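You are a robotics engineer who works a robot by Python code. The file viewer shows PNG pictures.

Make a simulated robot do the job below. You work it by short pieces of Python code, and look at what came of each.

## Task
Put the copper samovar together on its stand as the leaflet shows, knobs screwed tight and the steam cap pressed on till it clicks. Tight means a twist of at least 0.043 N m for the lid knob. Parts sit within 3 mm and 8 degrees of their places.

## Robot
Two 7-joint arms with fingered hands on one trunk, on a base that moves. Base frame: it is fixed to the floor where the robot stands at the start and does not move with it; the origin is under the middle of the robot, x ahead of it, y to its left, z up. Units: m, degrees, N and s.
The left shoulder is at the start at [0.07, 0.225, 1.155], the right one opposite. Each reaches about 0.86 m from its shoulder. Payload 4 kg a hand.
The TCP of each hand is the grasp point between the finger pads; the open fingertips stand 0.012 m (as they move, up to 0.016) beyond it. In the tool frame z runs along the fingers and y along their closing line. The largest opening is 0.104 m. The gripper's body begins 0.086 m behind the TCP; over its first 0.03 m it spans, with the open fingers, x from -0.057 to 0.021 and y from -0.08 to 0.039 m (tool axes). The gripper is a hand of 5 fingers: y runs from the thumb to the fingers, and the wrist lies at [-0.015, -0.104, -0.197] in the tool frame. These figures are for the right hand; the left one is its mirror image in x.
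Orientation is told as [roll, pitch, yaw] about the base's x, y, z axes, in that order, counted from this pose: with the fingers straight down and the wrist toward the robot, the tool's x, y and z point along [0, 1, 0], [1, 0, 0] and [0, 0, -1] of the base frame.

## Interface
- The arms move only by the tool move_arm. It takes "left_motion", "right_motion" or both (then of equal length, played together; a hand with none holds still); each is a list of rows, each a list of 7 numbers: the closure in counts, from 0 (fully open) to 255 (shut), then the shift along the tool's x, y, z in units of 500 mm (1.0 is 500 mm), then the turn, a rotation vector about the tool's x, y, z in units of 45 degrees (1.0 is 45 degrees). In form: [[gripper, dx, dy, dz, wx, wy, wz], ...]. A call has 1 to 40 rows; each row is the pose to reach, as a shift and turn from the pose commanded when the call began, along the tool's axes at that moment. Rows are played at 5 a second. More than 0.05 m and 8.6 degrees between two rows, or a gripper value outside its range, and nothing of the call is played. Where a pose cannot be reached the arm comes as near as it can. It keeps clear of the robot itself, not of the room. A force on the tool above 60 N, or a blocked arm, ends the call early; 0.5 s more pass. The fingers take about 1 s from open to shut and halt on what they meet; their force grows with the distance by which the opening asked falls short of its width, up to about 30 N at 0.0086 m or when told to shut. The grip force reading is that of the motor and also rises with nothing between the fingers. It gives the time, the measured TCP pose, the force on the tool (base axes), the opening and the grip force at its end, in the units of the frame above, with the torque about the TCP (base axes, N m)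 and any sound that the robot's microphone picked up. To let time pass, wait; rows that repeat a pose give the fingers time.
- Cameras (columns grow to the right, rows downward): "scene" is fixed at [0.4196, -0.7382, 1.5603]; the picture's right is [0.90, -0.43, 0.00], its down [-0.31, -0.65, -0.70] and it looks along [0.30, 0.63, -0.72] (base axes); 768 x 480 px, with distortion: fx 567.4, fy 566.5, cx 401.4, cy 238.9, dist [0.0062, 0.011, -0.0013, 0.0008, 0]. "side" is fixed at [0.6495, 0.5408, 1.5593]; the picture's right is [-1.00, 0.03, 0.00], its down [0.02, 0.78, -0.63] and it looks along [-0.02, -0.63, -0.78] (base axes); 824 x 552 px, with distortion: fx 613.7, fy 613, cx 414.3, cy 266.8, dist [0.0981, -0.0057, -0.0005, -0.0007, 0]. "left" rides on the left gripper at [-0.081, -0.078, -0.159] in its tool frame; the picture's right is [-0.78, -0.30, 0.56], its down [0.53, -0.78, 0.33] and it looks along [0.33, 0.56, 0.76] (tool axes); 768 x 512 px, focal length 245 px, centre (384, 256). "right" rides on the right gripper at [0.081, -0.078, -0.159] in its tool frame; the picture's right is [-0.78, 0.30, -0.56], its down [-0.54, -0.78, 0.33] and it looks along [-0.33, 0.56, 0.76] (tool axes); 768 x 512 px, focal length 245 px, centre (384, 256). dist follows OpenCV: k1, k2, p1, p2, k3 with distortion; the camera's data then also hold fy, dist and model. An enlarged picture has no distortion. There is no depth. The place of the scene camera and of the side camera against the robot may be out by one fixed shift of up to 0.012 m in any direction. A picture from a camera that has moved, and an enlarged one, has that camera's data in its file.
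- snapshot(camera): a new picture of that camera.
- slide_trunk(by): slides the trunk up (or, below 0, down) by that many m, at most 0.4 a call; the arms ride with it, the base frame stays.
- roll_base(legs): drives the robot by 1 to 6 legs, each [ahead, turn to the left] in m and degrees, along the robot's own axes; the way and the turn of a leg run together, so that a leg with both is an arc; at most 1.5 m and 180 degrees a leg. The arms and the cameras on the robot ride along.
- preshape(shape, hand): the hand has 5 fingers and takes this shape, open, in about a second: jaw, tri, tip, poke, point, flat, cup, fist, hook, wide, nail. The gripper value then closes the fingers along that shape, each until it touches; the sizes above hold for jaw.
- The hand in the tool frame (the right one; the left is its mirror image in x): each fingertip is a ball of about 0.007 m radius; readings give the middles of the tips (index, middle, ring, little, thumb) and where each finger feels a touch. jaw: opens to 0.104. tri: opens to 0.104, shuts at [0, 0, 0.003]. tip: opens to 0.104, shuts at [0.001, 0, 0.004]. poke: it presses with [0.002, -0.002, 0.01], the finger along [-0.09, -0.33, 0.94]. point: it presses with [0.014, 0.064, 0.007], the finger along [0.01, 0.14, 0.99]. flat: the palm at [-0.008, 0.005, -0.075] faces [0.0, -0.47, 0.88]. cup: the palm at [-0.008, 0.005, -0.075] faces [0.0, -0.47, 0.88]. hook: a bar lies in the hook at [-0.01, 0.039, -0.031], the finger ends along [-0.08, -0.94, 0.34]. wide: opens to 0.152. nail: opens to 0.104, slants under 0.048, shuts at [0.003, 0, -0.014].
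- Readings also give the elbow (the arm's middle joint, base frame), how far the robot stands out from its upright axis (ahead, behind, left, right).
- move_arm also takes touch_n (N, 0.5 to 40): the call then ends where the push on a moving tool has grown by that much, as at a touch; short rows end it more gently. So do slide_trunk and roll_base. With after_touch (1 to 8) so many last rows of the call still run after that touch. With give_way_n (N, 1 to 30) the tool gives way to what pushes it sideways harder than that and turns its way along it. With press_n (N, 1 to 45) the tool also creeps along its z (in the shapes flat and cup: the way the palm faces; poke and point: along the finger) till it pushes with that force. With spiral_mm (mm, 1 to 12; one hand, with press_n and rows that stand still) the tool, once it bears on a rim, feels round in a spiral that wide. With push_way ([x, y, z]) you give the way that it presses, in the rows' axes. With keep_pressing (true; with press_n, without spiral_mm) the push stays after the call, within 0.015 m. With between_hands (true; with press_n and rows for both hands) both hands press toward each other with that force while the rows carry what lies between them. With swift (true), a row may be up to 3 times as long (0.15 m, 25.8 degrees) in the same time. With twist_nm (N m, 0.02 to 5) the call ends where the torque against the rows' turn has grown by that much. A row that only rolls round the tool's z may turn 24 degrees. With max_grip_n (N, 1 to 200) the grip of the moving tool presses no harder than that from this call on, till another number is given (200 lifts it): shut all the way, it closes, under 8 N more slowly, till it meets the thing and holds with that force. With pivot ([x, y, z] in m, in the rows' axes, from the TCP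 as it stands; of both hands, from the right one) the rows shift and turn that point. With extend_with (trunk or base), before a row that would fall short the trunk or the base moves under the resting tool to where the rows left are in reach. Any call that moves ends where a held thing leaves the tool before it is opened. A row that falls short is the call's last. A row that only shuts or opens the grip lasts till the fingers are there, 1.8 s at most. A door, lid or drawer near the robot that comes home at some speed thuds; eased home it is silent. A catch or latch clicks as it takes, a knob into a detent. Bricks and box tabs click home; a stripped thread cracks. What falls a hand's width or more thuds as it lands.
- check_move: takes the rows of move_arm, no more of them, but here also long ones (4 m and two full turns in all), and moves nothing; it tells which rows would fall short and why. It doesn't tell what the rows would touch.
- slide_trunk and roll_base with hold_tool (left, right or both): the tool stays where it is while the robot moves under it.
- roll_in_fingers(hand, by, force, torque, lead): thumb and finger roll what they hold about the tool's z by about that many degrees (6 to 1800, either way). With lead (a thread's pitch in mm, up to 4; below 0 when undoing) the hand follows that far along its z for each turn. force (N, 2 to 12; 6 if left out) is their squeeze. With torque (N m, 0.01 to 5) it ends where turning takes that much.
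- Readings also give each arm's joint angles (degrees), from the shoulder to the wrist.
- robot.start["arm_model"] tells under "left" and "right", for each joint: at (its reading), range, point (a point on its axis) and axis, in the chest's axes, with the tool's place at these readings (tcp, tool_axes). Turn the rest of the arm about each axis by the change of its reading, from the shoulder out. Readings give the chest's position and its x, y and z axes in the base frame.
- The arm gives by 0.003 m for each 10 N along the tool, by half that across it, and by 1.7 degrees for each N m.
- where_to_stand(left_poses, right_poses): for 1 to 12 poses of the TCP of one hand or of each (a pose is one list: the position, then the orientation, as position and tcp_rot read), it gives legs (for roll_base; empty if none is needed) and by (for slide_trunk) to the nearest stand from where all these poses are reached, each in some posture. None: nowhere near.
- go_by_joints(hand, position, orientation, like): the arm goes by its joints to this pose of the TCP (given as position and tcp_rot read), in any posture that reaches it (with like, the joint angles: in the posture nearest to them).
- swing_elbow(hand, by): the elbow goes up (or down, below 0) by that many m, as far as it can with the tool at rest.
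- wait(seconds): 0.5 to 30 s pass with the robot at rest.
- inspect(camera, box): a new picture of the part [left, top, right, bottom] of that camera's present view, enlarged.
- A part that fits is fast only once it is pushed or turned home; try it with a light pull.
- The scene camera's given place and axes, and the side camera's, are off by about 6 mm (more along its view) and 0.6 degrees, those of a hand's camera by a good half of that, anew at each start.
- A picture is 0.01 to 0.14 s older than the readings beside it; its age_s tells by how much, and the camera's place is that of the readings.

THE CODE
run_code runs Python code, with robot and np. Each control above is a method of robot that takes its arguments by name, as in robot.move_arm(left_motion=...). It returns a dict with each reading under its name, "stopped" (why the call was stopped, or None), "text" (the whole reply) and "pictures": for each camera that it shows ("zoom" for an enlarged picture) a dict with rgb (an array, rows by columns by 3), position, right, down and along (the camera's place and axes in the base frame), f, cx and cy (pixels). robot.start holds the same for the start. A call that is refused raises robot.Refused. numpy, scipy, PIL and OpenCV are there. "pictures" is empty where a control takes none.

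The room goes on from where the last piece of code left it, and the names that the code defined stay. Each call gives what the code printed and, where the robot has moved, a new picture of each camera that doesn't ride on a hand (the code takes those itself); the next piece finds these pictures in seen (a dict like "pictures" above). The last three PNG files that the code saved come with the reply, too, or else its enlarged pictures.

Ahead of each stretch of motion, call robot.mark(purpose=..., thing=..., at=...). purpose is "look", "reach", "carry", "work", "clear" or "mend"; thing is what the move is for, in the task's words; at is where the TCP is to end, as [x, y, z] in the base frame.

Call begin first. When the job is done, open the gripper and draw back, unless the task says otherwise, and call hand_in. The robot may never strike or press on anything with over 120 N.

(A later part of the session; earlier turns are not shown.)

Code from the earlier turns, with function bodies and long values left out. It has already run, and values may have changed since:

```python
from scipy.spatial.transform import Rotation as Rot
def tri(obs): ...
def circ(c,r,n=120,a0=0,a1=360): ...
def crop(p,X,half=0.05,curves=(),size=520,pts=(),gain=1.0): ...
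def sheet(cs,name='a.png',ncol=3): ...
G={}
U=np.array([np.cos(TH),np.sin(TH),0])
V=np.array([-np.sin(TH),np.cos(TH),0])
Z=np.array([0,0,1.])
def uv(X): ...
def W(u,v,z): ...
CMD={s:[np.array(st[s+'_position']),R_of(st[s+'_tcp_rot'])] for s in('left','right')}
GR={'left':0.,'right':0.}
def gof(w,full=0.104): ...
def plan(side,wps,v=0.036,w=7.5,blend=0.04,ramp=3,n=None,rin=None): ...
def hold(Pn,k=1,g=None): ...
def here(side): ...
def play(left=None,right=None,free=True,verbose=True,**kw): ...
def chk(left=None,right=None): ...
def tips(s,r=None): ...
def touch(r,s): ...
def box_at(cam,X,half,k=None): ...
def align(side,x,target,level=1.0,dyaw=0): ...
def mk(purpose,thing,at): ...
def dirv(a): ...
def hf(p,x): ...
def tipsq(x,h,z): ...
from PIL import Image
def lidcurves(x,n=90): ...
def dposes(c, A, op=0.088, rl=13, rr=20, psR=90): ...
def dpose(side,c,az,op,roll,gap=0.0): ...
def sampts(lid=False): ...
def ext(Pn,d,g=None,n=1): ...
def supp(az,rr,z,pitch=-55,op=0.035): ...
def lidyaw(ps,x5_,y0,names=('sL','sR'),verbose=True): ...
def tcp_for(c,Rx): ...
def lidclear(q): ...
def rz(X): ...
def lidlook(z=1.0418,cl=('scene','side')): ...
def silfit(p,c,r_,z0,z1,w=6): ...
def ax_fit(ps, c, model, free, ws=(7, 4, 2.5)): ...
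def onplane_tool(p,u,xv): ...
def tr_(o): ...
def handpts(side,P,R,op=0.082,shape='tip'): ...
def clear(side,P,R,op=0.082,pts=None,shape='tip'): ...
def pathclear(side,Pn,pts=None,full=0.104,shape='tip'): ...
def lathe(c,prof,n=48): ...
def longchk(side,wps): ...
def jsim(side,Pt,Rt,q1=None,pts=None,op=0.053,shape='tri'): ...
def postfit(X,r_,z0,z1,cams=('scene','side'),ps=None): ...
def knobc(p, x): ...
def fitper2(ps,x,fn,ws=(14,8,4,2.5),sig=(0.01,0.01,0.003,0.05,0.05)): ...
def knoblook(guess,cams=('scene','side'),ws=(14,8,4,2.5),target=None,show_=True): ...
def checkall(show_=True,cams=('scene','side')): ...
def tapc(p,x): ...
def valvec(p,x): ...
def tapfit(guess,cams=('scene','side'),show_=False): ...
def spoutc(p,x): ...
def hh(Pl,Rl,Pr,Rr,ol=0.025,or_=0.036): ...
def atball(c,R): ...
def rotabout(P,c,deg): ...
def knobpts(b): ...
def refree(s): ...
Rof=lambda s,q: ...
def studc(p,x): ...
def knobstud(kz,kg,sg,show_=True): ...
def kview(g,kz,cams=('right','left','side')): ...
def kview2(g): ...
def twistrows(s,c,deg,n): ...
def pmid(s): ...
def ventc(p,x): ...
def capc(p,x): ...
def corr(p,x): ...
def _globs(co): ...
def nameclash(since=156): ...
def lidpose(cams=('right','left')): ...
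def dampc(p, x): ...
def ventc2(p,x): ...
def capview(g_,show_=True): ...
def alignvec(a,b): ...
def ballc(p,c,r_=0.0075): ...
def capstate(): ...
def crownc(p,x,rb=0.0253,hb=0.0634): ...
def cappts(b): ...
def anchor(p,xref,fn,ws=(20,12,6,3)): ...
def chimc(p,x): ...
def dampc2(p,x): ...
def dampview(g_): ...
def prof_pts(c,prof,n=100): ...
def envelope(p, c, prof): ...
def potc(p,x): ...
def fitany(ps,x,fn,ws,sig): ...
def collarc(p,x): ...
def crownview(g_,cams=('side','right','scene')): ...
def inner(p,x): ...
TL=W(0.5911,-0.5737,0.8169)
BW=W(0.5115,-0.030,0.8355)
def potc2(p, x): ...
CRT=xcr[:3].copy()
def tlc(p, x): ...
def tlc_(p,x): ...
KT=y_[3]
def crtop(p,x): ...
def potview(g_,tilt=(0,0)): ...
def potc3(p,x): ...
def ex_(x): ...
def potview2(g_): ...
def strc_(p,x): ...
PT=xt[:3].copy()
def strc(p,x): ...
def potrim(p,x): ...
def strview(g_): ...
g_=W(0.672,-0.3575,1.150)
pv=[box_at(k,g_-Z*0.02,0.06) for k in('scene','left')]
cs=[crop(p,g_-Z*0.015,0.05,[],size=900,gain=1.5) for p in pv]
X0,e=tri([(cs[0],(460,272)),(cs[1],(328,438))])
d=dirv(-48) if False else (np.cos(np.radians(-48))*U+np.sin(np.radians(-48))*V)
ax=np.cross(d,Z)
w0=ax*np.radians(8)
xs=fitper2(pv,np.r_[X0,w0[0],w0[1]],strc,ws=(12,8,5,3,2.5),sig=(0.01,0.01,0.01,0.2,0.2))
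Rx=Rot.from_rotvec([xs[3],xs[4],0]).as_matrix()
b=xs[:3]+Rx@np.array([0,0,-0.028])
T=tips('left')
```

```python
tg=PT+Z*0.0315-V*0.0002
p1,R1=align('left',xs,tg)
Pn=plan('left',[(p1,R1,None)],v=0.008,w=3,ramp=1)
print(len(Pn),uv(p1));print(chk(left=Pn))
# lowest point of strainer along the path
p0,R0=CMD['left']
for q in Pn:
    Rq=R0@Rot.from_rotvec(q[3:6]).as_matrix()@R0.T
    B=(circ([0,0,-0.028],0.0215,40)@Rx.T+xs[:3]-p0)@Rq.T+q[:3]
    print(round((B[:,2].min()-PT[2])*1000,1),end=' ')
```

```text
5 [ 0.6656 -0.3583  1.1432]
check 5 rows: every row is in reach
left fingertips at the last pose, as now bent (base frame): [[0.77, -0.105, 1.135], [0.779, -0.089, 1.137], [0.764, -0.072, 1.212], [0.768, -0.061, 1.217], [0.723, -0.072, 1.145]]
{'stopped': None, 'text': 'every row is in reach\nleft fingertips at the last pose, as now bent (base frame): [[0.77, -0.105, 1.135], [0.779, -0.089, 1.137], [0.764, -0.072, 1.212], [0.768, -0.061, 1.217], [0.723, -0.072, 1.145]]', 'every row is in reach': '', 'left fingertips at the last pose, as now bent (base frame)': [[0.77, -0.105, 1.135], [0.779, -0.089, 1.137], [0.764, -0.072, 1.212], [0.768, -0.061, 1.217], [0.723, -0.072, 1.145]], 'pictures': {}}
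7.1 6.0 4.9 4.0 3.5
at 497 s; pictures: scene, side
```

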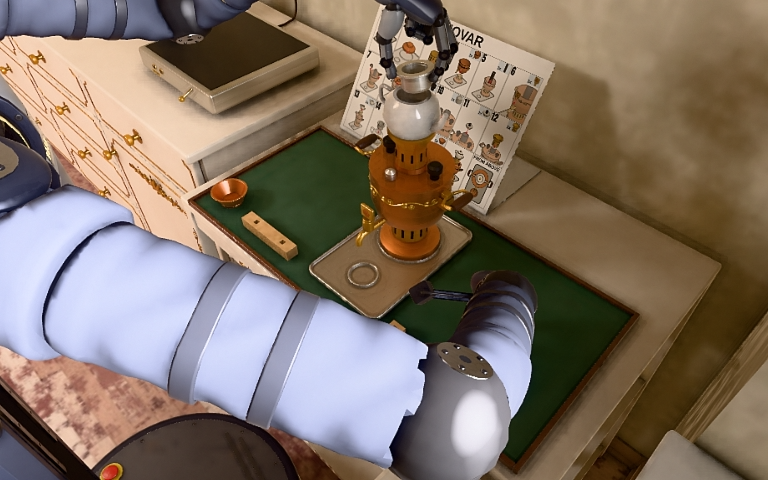

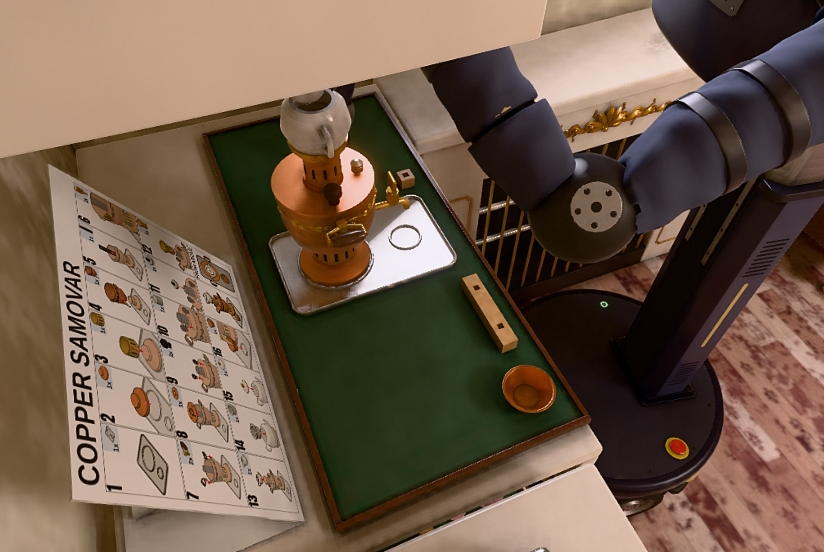

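```python
mk('mend','strainer',p1)
r=play(left=hold(Pn,1))
def strview(x0):
    g_=x0[:3]
    pv=[box_at(k,g_-Z*0.02,0.06) for k in('scene','left')]
    pv[1]=anchor(pv[1],np.r_[PT,0,0],potrim,ws=(16,10,6,3))
    xs=fitper2(pv[:2],x0,strc,ws=(16,10,6,4,2.5),sig=(0.01,0.01,0.01,0.2,0.2))
    Rx=Rot.from_rotvec([xs[3],xs[4],0]).as_matrix();b=xs[:3]+Rx@np.array([0,0,-0.028]);print('bottom off',(uv(b-PT)*1000).round(1))
    sheet([crop(p,g_-Z*0.015,0.05,strc(p,xs)+potrim(p,np.r_[PT,0,0]),size=900,gain=1.5) for p in pv],'a.png',2);return xs,pv
xs,pv=strview(np.r_[tg,0,0])
```

```text
left meas-target mm(uvz) [ 0.4  2.  -0.2] deg [0.11 0.03 0.06]
t 498.5 stopped: None
  left uv [ 0.666  -0.3563  1.143 ] rot [6.1, 8.2, -25.7] F [0.0, 0.0, 0.1] T [-0.02, 0.01, 0.01] open 0.042 gf 8.0 q [72.1, 9.3, -55.7, 85.9, 49.2, -94.5, 21.9] elb [ 0.53 -0.04  1.21]
  >> ["left joints allow a turn about the tool's z of: [90.0, -110.0]"]
fit [ 0.6698 -0.3556  1.1153] tilt [0. 0.] inl 1.0
fit [ 0.6703 -0.3551  1.1469] tilt [0.  0.1] inl 0.96
bottom off [0.4 0.9 3.6]
at 498 s; pictures: scene, side, a.png
```

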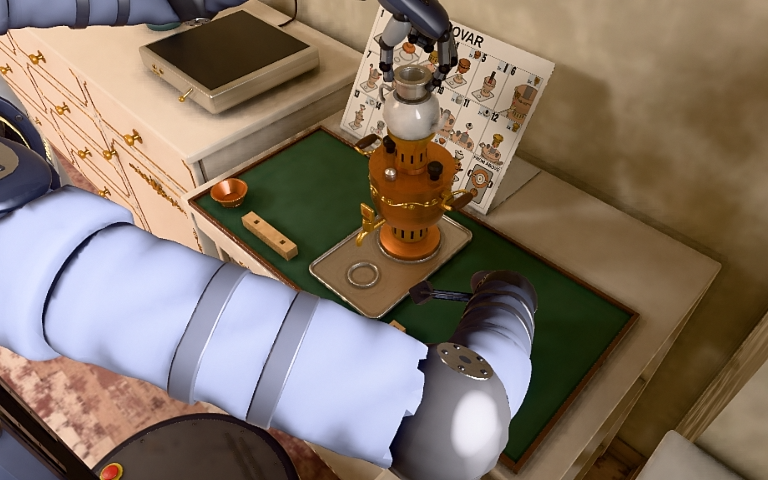

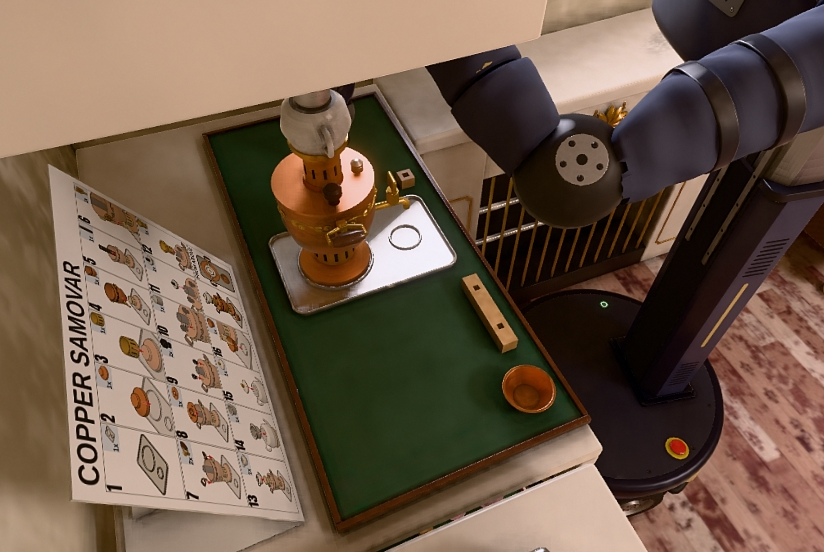

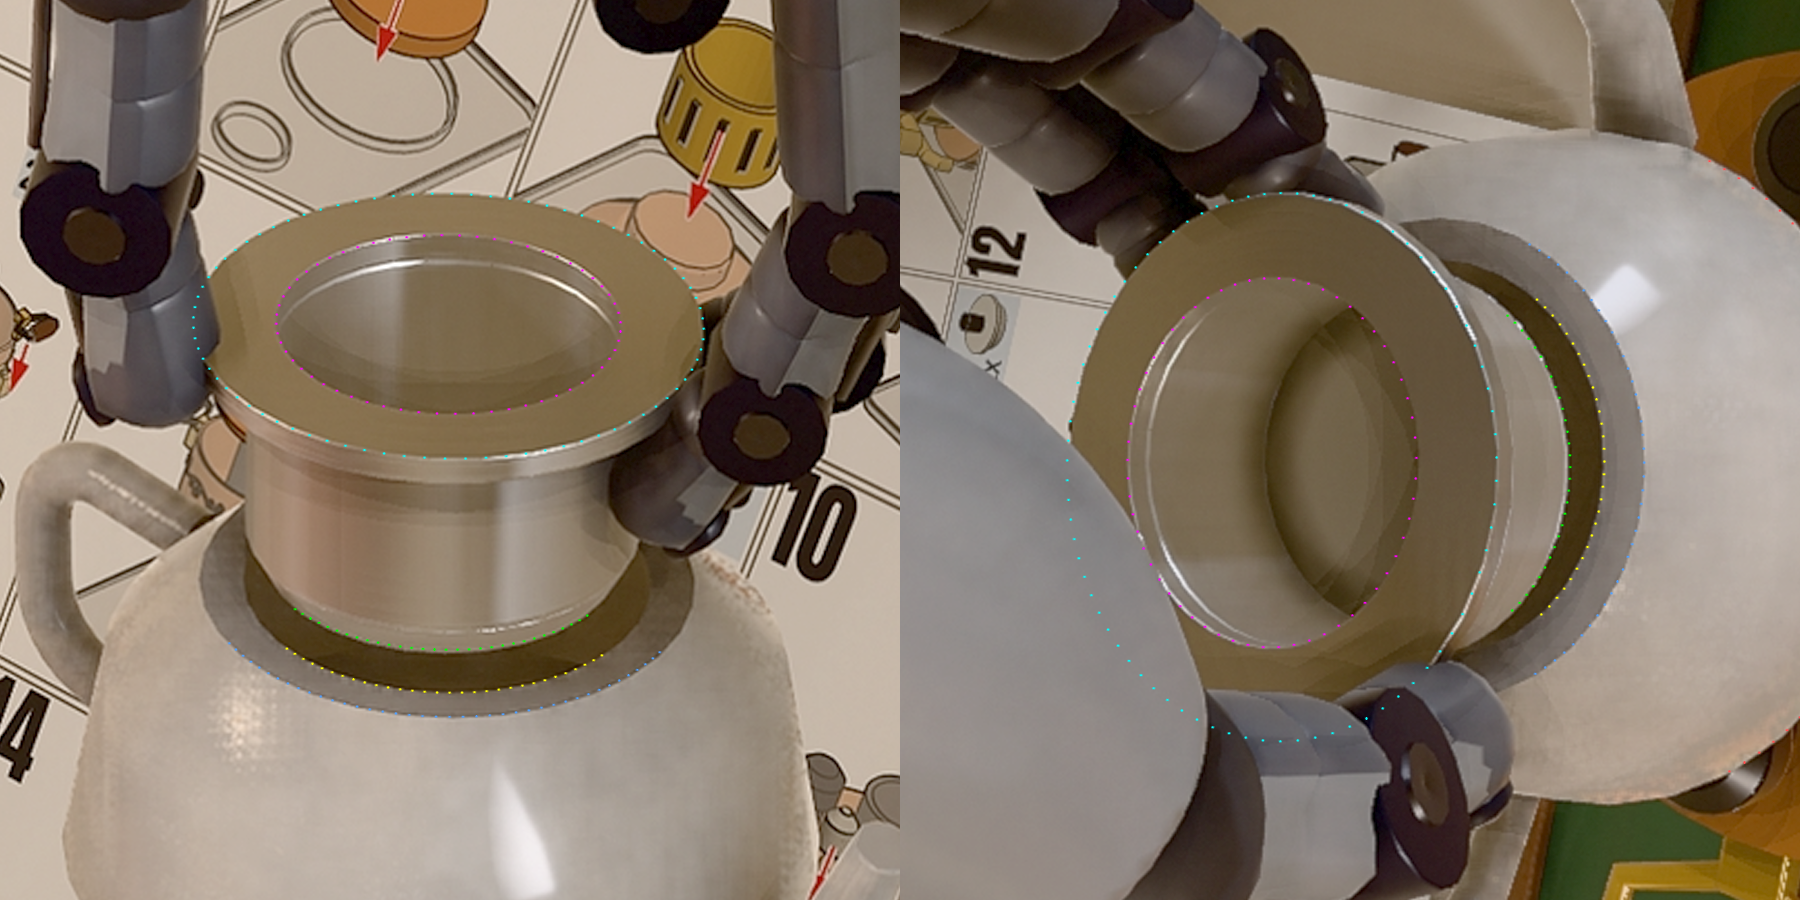

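```python
p0,R0=CMD['left']
d=-U*0.0004-V*0.0011
p1=p0+d-Z*0.011
Pn=plan('left',[(p0+d-Z*0.002,None,None),(p1,None,None)],v=0.004,ramp=1,blend=0.001)
print(len(Pn))
mk('carry','strainer',p1)
r=play(left=Pn,touch_n=2.0)
xs,pv=strview(np.r_[xs[:3]+d-Z*0.011,0,0])
```

```text
4
left meas-target mm(uvz) [ 0.2  0.7 -0.2] deg [ 0.14 -0.05  0.03]
t 499.6 stopped: None
  left uv [ 0.6655 -0.358   1.1319] rot [6.2, 8.2, -25.7] F [0.3, -0.2, -0.6] T [-0.02, -0.01, 0.05] open 0.042 gf 8.6 q [71.0, 9.4, -56.3, 86.0, 48.4, -93.5, 22.0] elb [ 0.53 -0.04  1.21]
  >> ["left joints allow a turn about the tool's z of: [90.0, -110.0]"]
fit [ 0.6689 -0.3564  1.1153] tilt [0. 0.] inl 0.99
fit [ 0.6703 -0.3569  1.136 ] tilt [0.4 0.5] inl 0.91
bottom off [ 0.1 -0.7 -7.3]
at 500 s; pictures: scene, side, a.png
```

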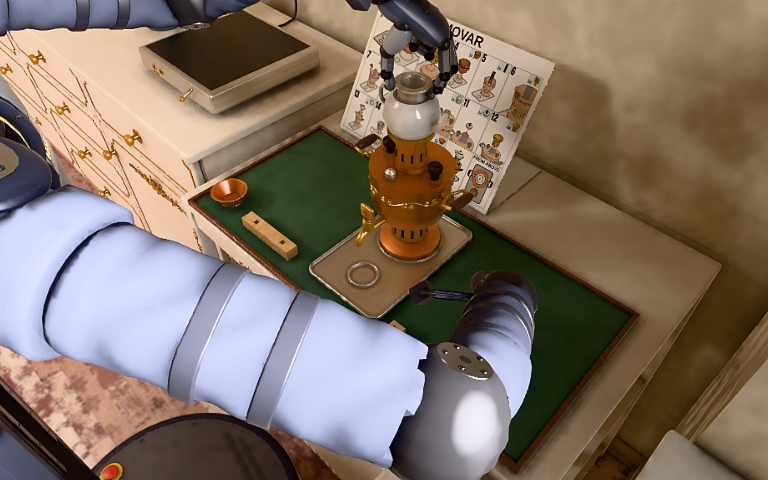

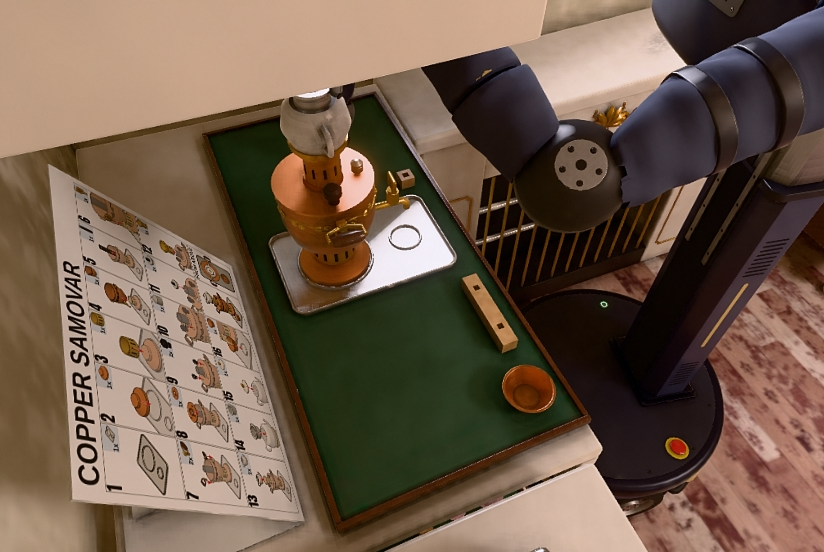

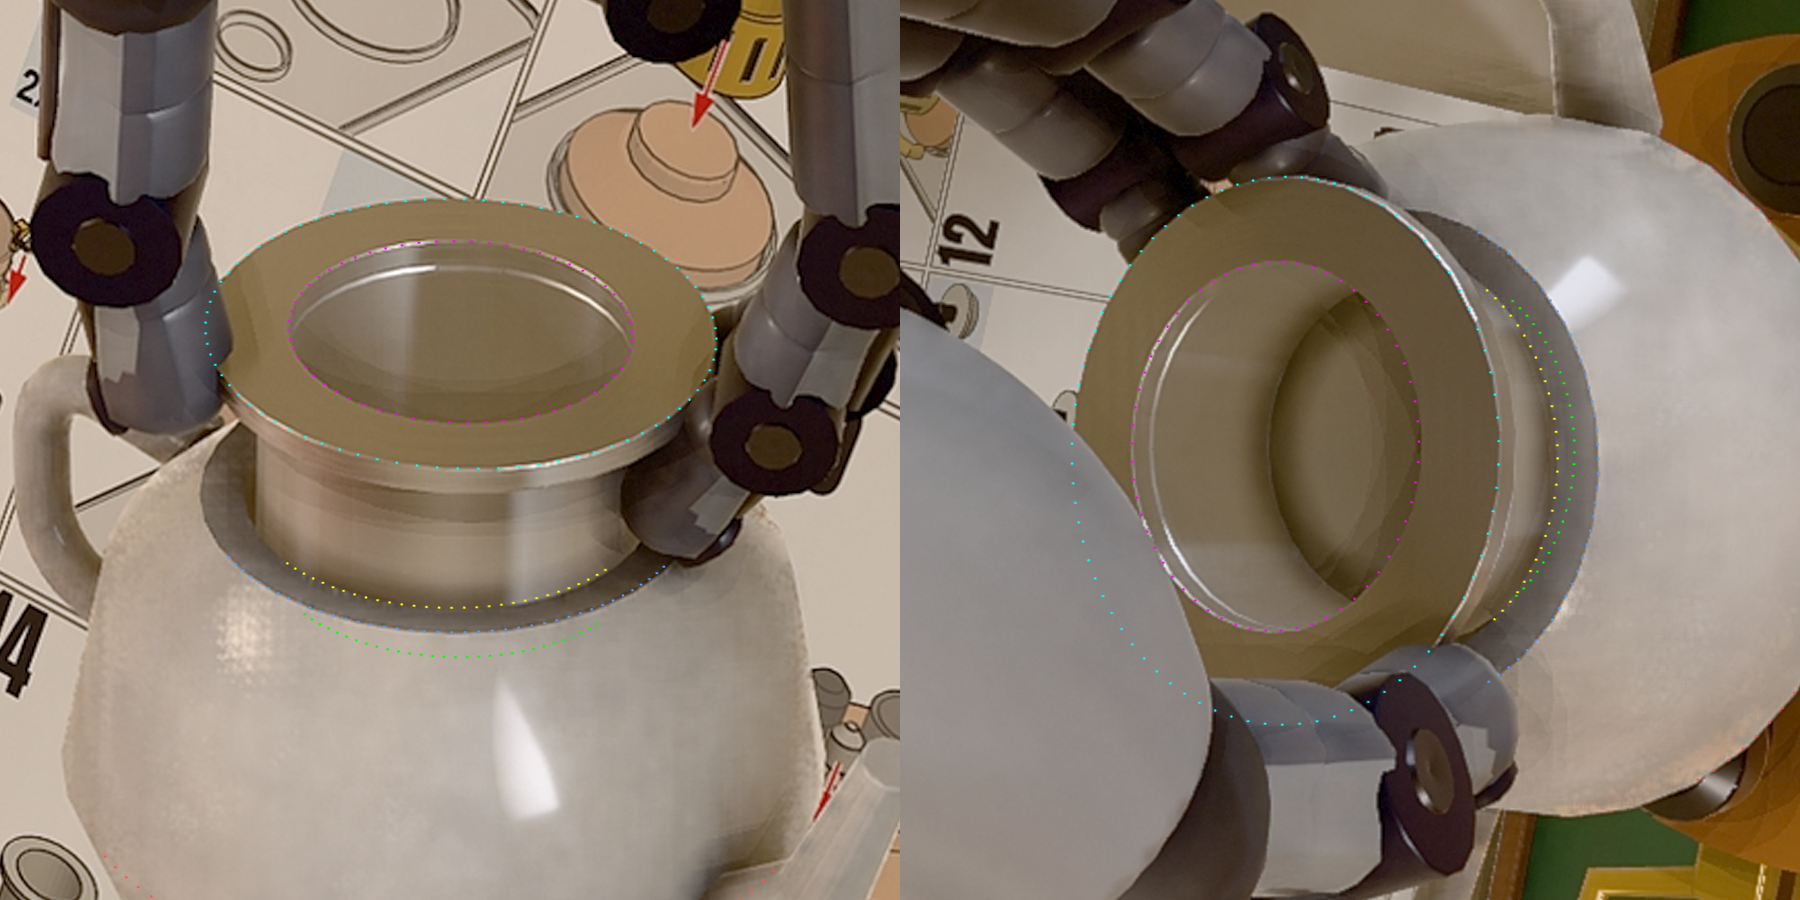

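```python
q=here('left')[0]
rows=[]
for w in (0.046,0.052,0.060,0.070,0.076):
    qq=q.copy();qq[6]=gof(w);rows.append(qq)
Pn=np.array(rows)
mk('clear','strainer',CMD['left'][0])
r=play(left=Pn)
touch(r,'left')
def strc2(p,x): return strc(p,x)[:2]
pv=[box_at(k,PT-Z*0.02,0.075) for k in('scene','left')]
sheet([crop(p,PT-Z*0.02,0.07,strc2(p,np.r_[PT+Z*0.0029,0,0])+potrim(p,np.r_[PT,0,0])[2:],size=900,gain=1.5) for p in pv],'a.png',2)
```

```text
left meas-target mm(uvz) [ 0.1  0.3 -0.3] deg [ 0.02 -0.1   0.02]
t 501.8 stopped: None
  left uv [ 0.6654 -0.3581  1.1318] rot [6.2, 8.1, -25.7] F [-0.5, 0.4, 0.4] T [0.01, 0.0, 0.01] open 0.0763 gf 0.0 q [71.0, 9.4, -56.3, 86.0, 48.3, -93.5, 22.0] elb [ 0.53 -0.04  1.21]
  >> ["left joints allow a turn about the tool's z of: [90.0, -110.0]"]
   left_mean force: [-0.13, 0.02, -0.11]
   left_fingertips: [[-0.0089, 0.0447, 0.0042], [0.0097, 0.0443, 0.0034], [0.0247, -0.0066, -0.0556], [0.0374, -0.0076, -0.062], [0.0001, -0.0456, 0.0027]]
at 502 s; pictures: scene, side, a.png
```

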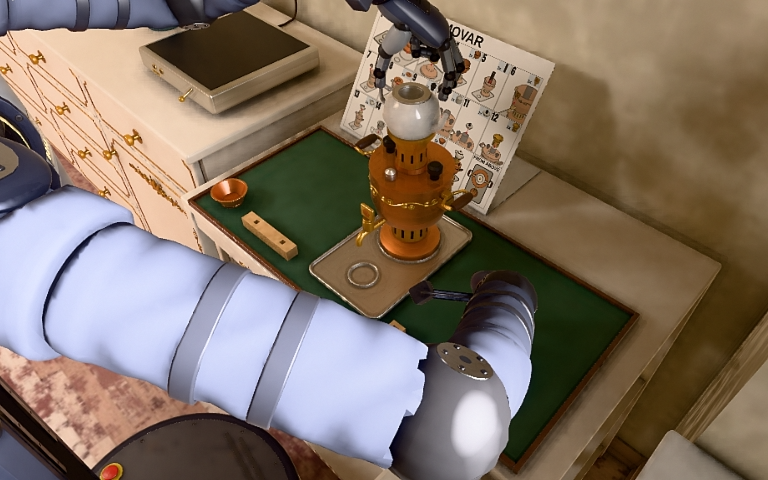

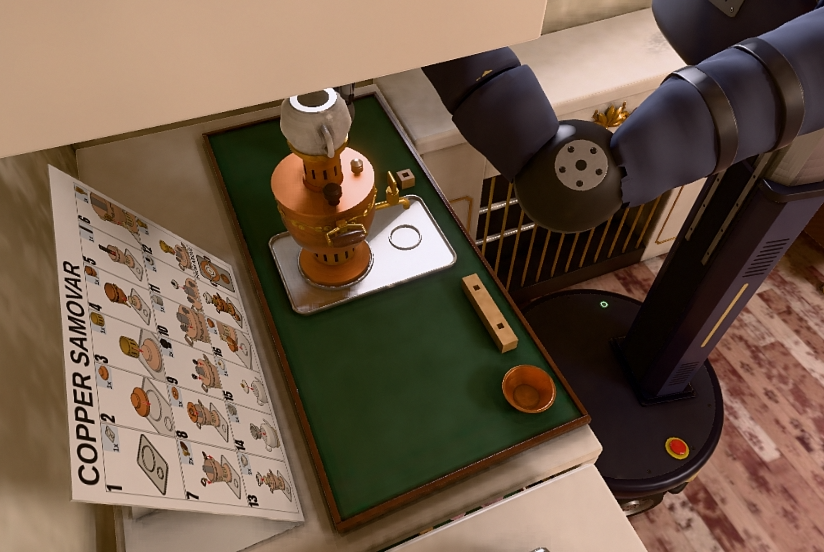

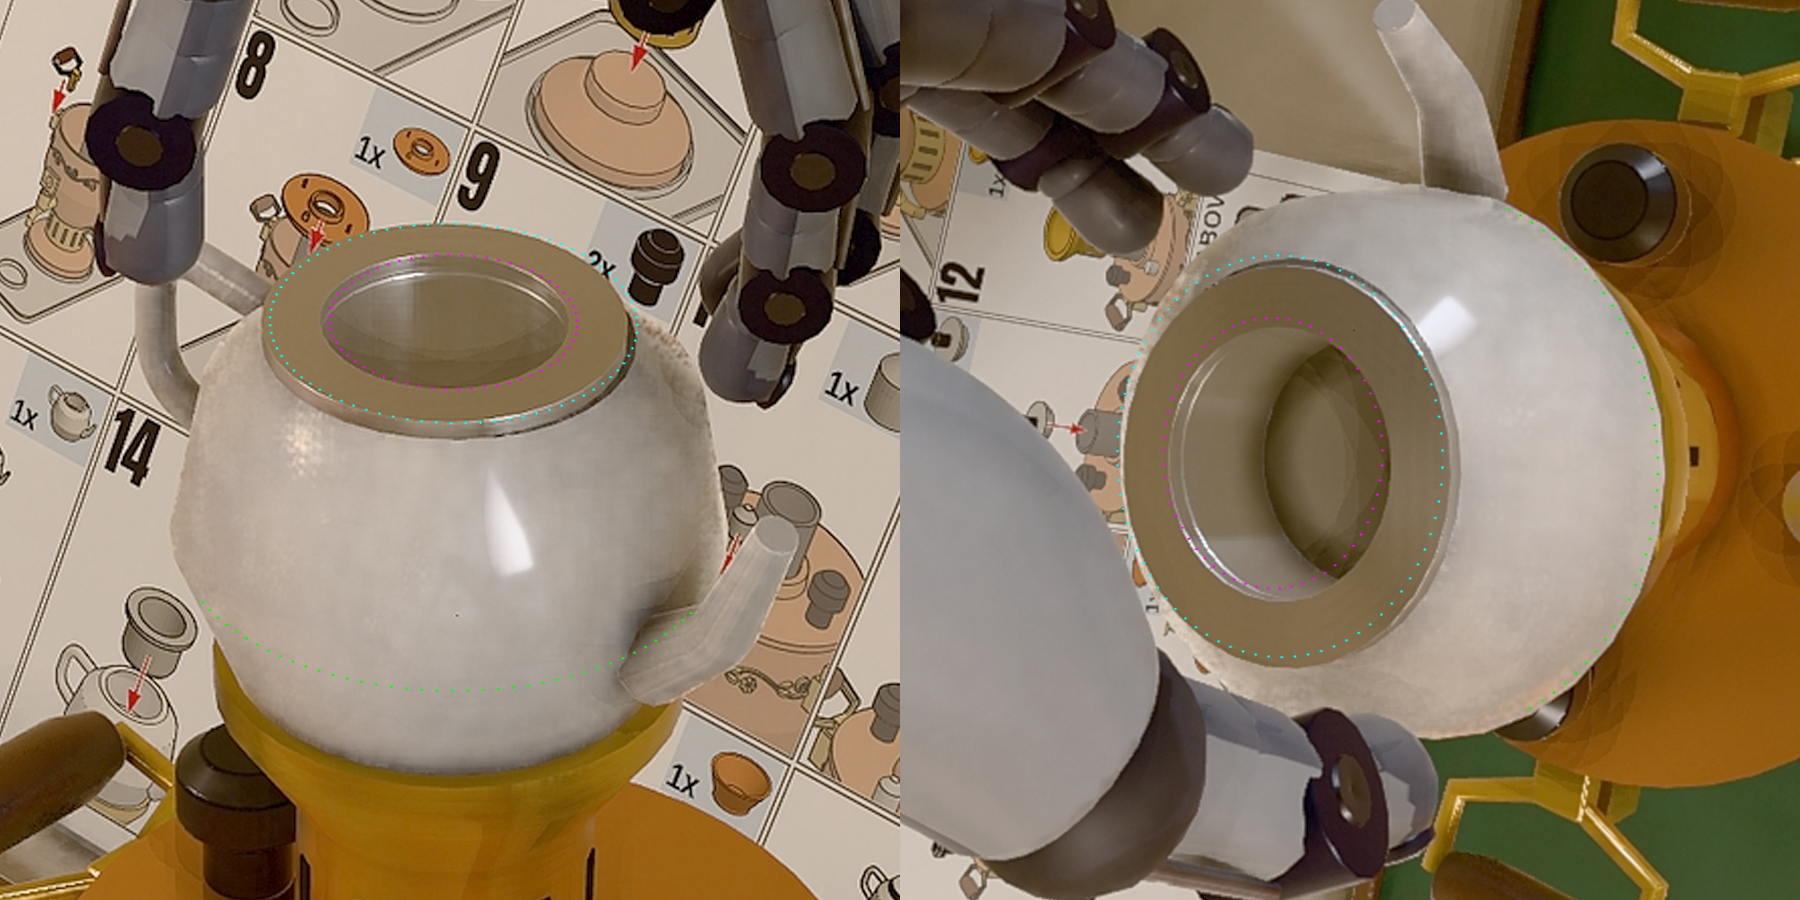

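```python
pv=[box_at(k,PT-Z*0.03,0.08) for k in('scene','left','side')]
xst=fitper2([pv[0],pv[2]],np.r_[PT+Z*0.0029,0,0],strc2,ws=(10,6,4,2.5),sig=(0.01,0.01,0.003,0.1,0.1))
xt=fitper2([pv[0],pv[2]],np.r_[PT,0,0],lambda p,x:potc3(p,x)[2:],ws=(6,4,2.5),sig=(0.01,0.01,0.003,0.2,0.2))
sheet([crop(p,PT-Z*0.03,0.07,strc2(p,xst)+potc3(p,xt)[2:],size=620,gain=1.5) for p in pv],'a.png',3)
print(uv(TL), KT)
print([ (uv(t)*1000).round(1) for t in tips('right')])
```

```text
fit [ 0.6687 -0.355   1.1185] tilt [-0.3  0.1] inl 0.91
fit [ 0.6699 -0.3552  1.1152] tilt [-2.5  0.4] inl 1.0
[ 0.5911 -0.5737  0.8169] 0.01916987728008254
[array([ 598.4, -569.2,  830.1]), array([ 594. , -583.2,  892.3]), array([ 601.7, -598.1,  900.5]), array([ 608.1, -608.7,  903.9]), array([ 579.9, -582.4,  831.5])]
at 502 s; pictures: a.png
```

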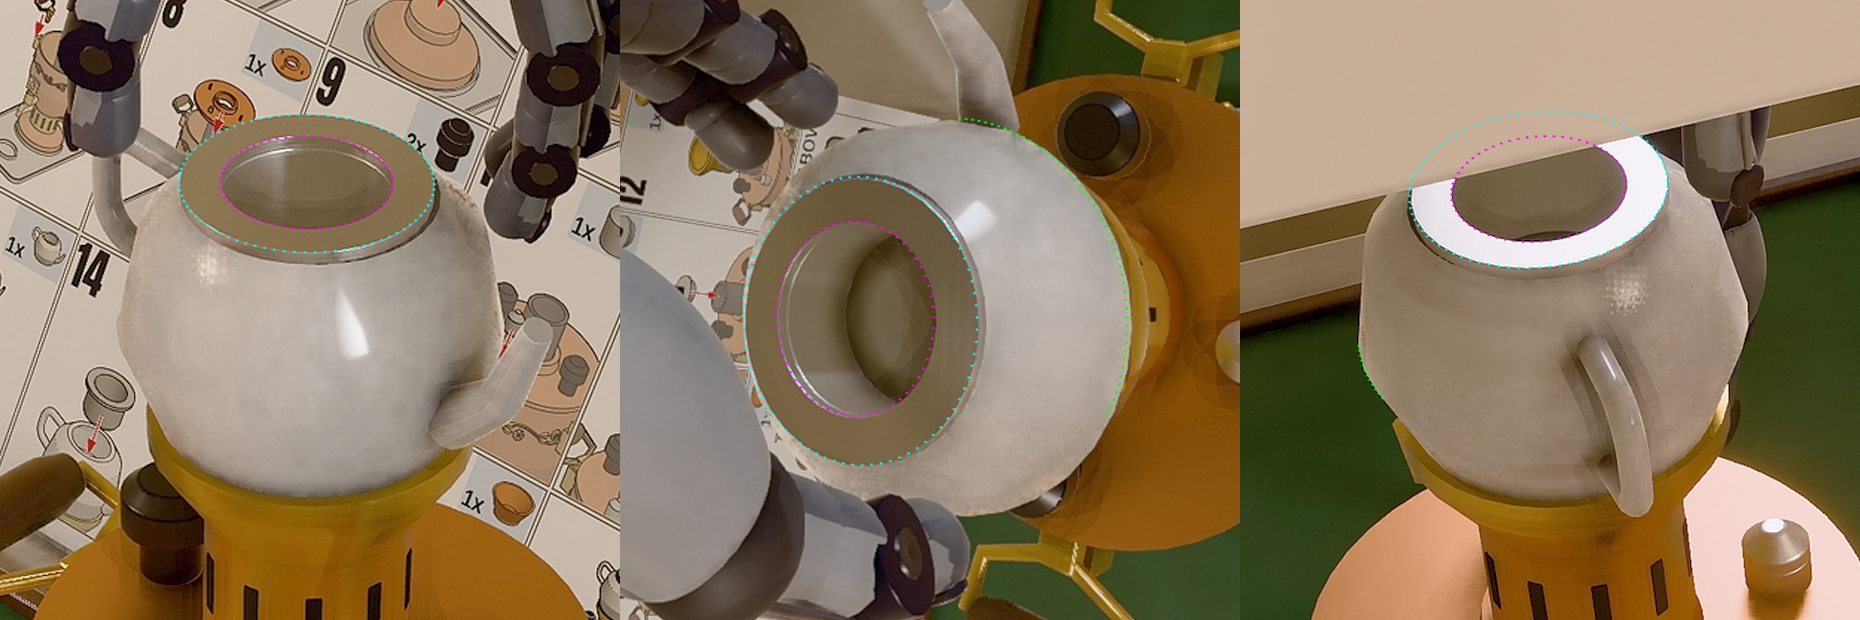

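```python
for k,v in G.items():
    try:
        v=np.array(v,float);print(k,uv(v[:3]).round(4),v[3:].round(4))
    except Exception as e: print(k,type(v))
L,F=checkall(False)
pv2=[box_at(k,CRT-Z*0.02,0.06) for k in('scene','side')]
sheet([crop(p,CRT-Z*0.02,0.06,crownc(p,np.r_[CRT,0,0]),size=900,gain=1.6) for p in pv2],'a.png',2)
```

```text
bigring [ 0.6703 -0.3584  0.8166] [0.0595]
smallring [ 0.5504 -0.3589  0.8167] [0.0266]
foot_top [ 0.6707 -0.3585  0.8474] [0.0263]
foot_rim [ 0.6707 -0.3585  0.8233] [0.055]
neck_o [ 0.6704 -0.3588  0.8733] [0.0325]
neck_i [ 0.6704 -0.3588  0.8733] [0.0283]
crown_o [ 0.666  -0.5035  0.8717] [0.038]
crown_i [ 0.666  -0.5035  0.8717] [0.0303]
lid_o [ 0.6852 -0.1908  0.8185] [0.0701]
lid_hole [ 0.6853 -0.1907  0.8265] [0.0207]
lid_col [ 0.6852 -0.1907  0.8264] [0.026]
chim_o [ 0.6706 -0.3581  1.0296] [0.0199]
chim_i [ 0.6706 -0.3581  1.0296] [0.0163]
str_o [ 0.5893 -0.0286  0.8362] [0.028]
str_i [ 0.5889 -0.0291  0.8349] [0.0189]
bowl_o [ 0.5115 -0.03    0.8355] [0.0349]
tplid_o [ 0.5911 -0.5737  0.8169] [0.026]
damp_o [ 0.7538 -0.5162  0.8186] [0.0201]
pot_i [ 0.7095 -0.0319  0.8702] [0.0229]
pot_o [ 0.7105 -0.0331  0.8715] [0.0296]
body_o [ 0.6707 -0.3583  0.9835] [0.0679]
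body_i [ 0.6707 -0.3583  0.9835] [0.0642]
bigring_i [ 0.6703 -0.3586  0.8168] [0.0574]
smallring_i [ 0.5504 -0.3589  0.8169] [0.0245]
lid fit uvz [ 0.671  -0.3579  0.9954] tilt about u,v deg [0.1  0.04] inl 0.74 311
foot fit uvz [ 0.6709 -0.3578  0.8236] tilt about u,v deg [-0.14  0.18] inl 0.89 139
at 502 s; pictures: a.png
```

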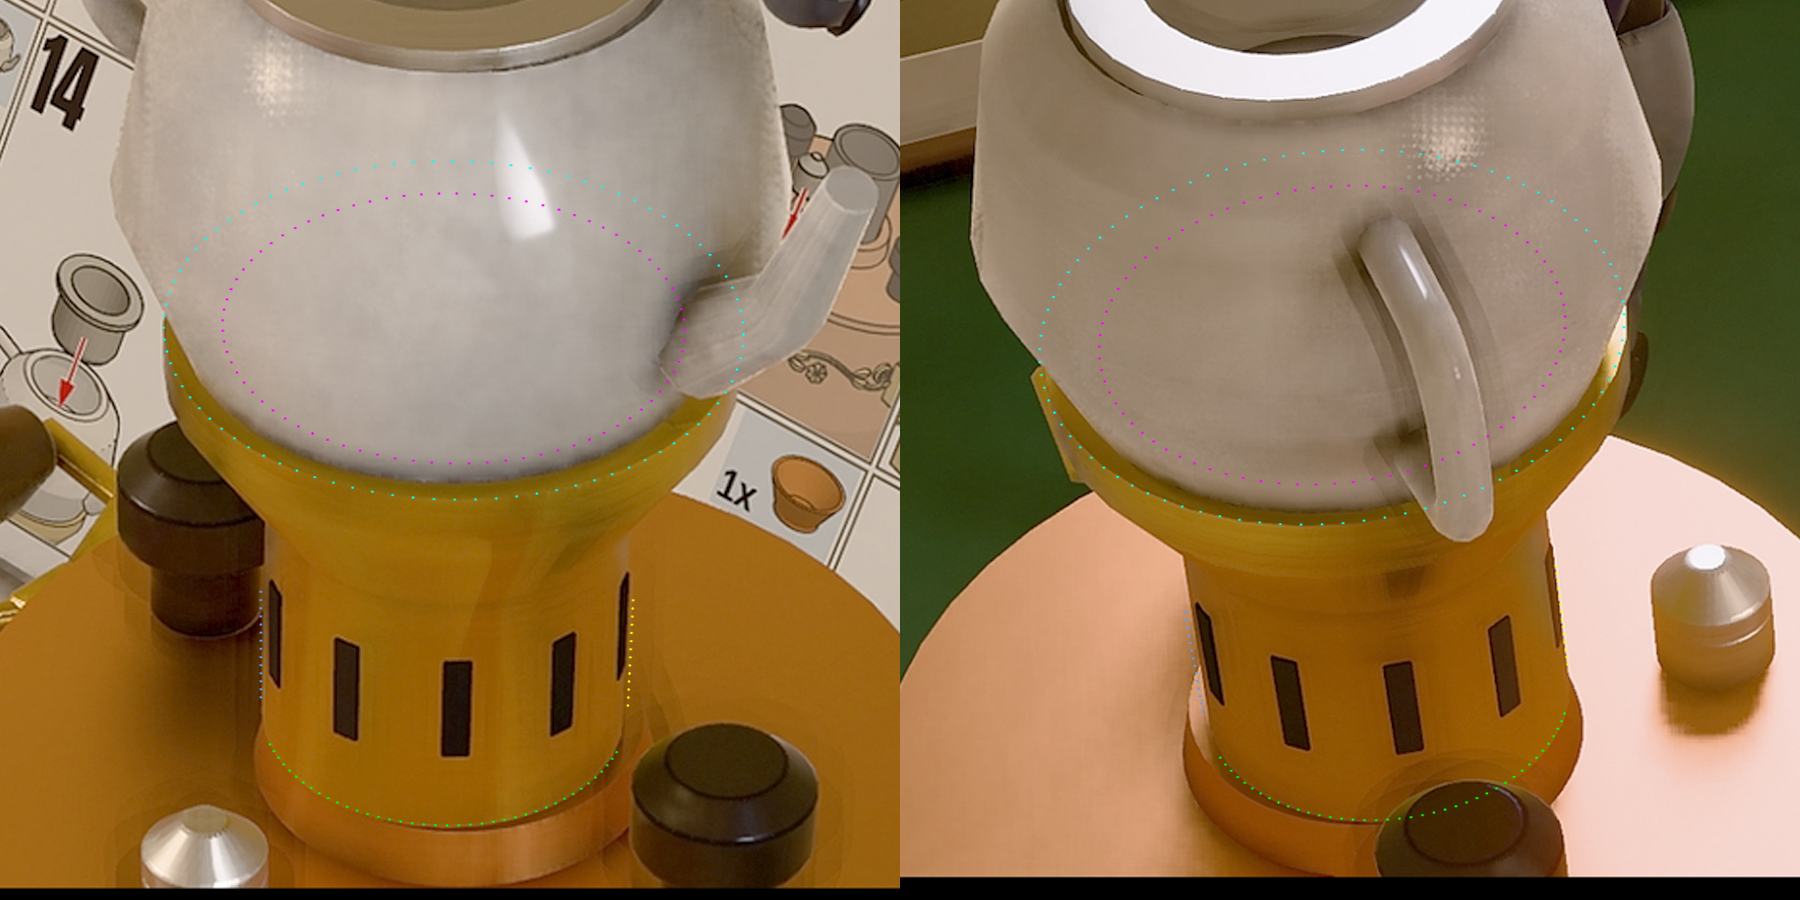

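```python
print(uv(BW) if np.ndim(BW)==1 else BW)
cB=W(0.5115,-0.030,0.823)
pb=[box_at(k,cB,0.05) for k in('scene','side')]
sheet([crop(p,cB,0.045,[circ(W(0.5115,-0.030,0.8355),0.0349)],size=900,gain=1.4) for p in pb],'a.png',2)
z1=robot.inspect(camera='side',box=[130,270,310,530])['pictures']['zoom']
Image.fromarray(np.asarray(z1['rgb']).astype(np.uint8)).save('b.png')
z2=robot.inspect(camera='scene',box=[430,100,540,215])['pictures']['zoom']
Image.fromarray(np.asarray(z2['rgb']).astype(np.uint8)).save('c.png')
```

```text
[ 0.5115 -0.03    0.8355]
at 502 s; pictures: a.png, b.png, c.png
```

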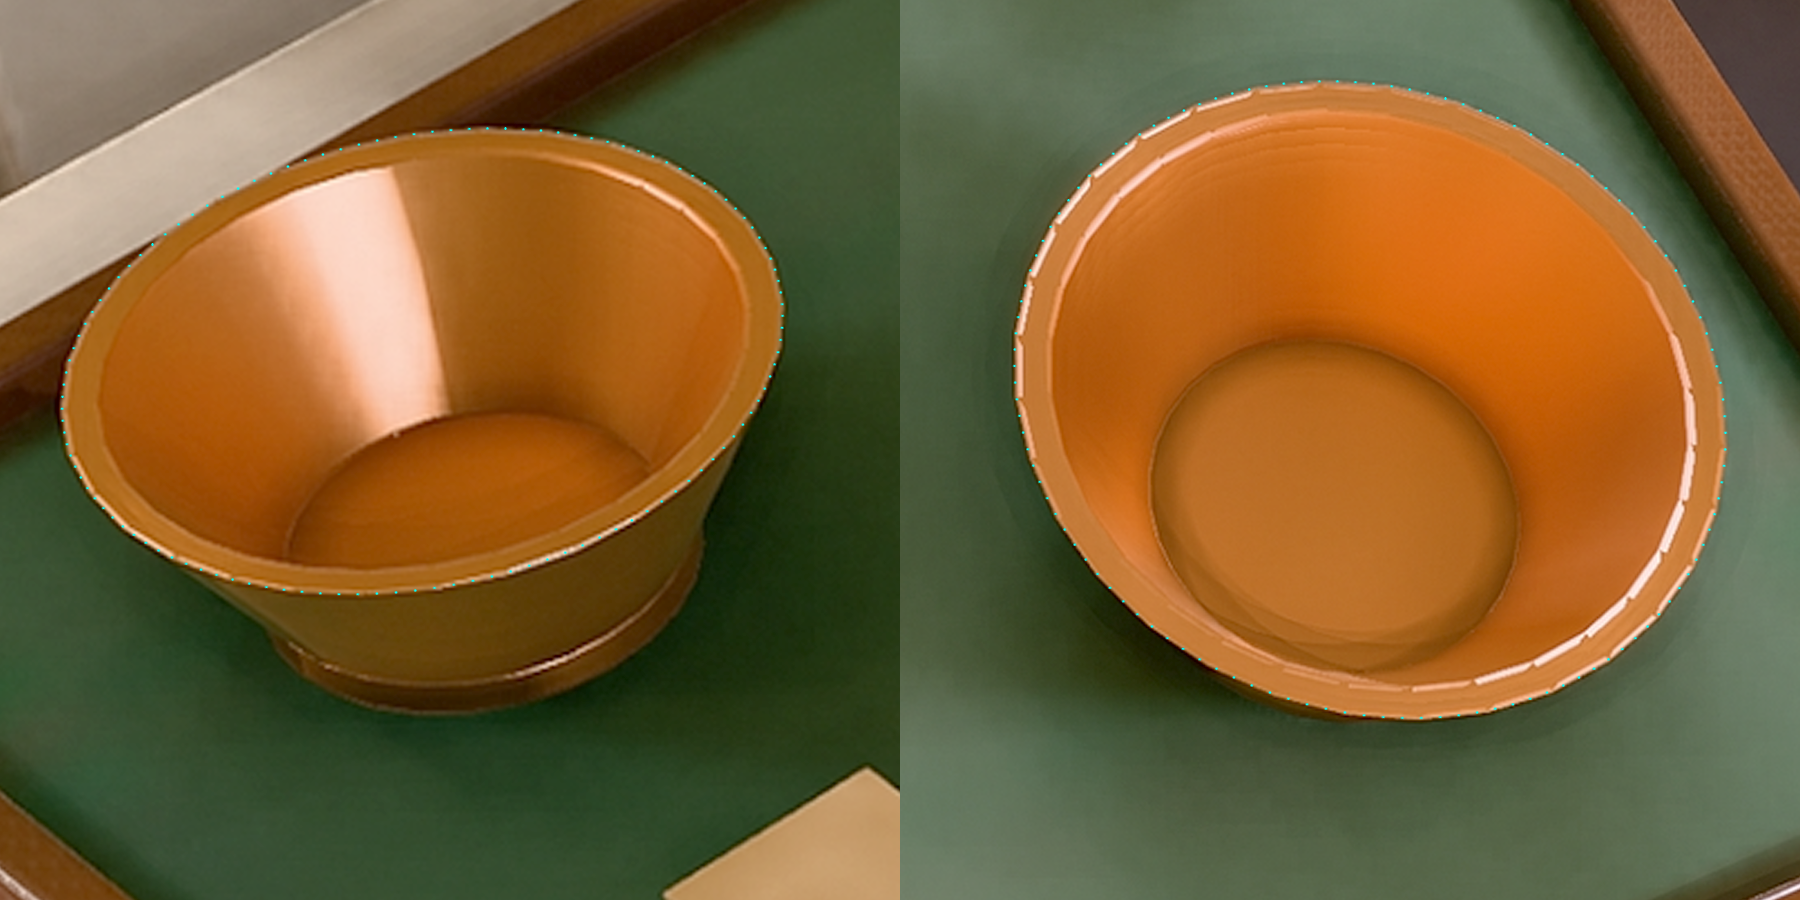

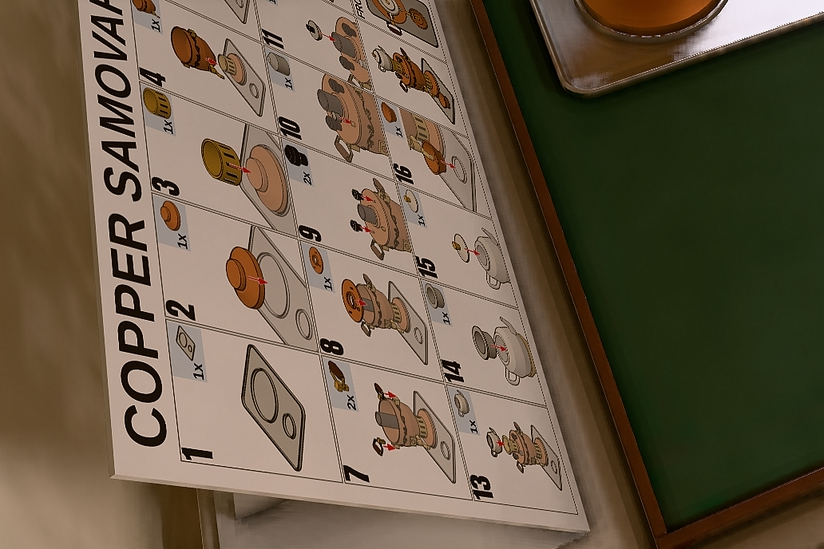

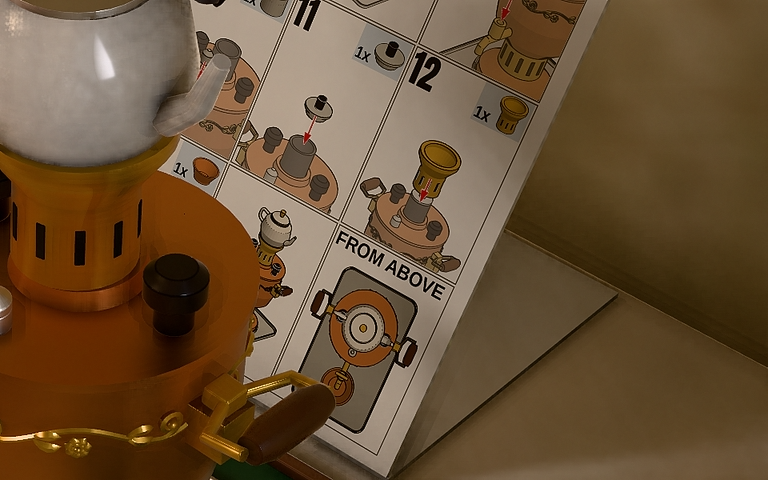

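```python
def bwf(p,x): # x: cx,cy,z, ro, ri, rfloor, zfloor, rfoot, zfoot_top, rfootb
    a=np.degrees(np.arctan2(p['position'][1]-x[1],p['position'][0]-x[0]));c=np.array(x[:3])
    o=[circ(c,x[3],90),circ(c,x[4],80),circ(c+Z*x[6],x[5],60,a+(100 if p['cam']=='scene' else 30),a+(260 if p['cam']=='scene' else 330))]
    if p['cam']=='scene': o+=[circ(c+Z*x[8],x[7],40,a-60,a+60),circ([c[0],c[1],0.8083],x[9],40,a-60,a+60)]
    return o
xb=fitany(pb,np.r_[BW,0.0349,0.031,0.0195,-0.023,0.023,-0.0225,0.023],bwf,(14,8,4,2.5),[0.003]*3+[0.003]*4+[0.003,0.003,0.003])
print(uv(xb[:3]).round(4),(xb[3:]*1000).round(1))
sheet([crop(p,cB,0.045,bwf(p,xb),size=900,gain=1.4) for p in pb],'a.png',2)
```

```text
inl 0.91
[ 0.5115 -0.03    0.8354] [ 34.9  31.2  18.5 -23.8  22.1 -24.2  22.8]
at 502 s; pictures: a.png
```

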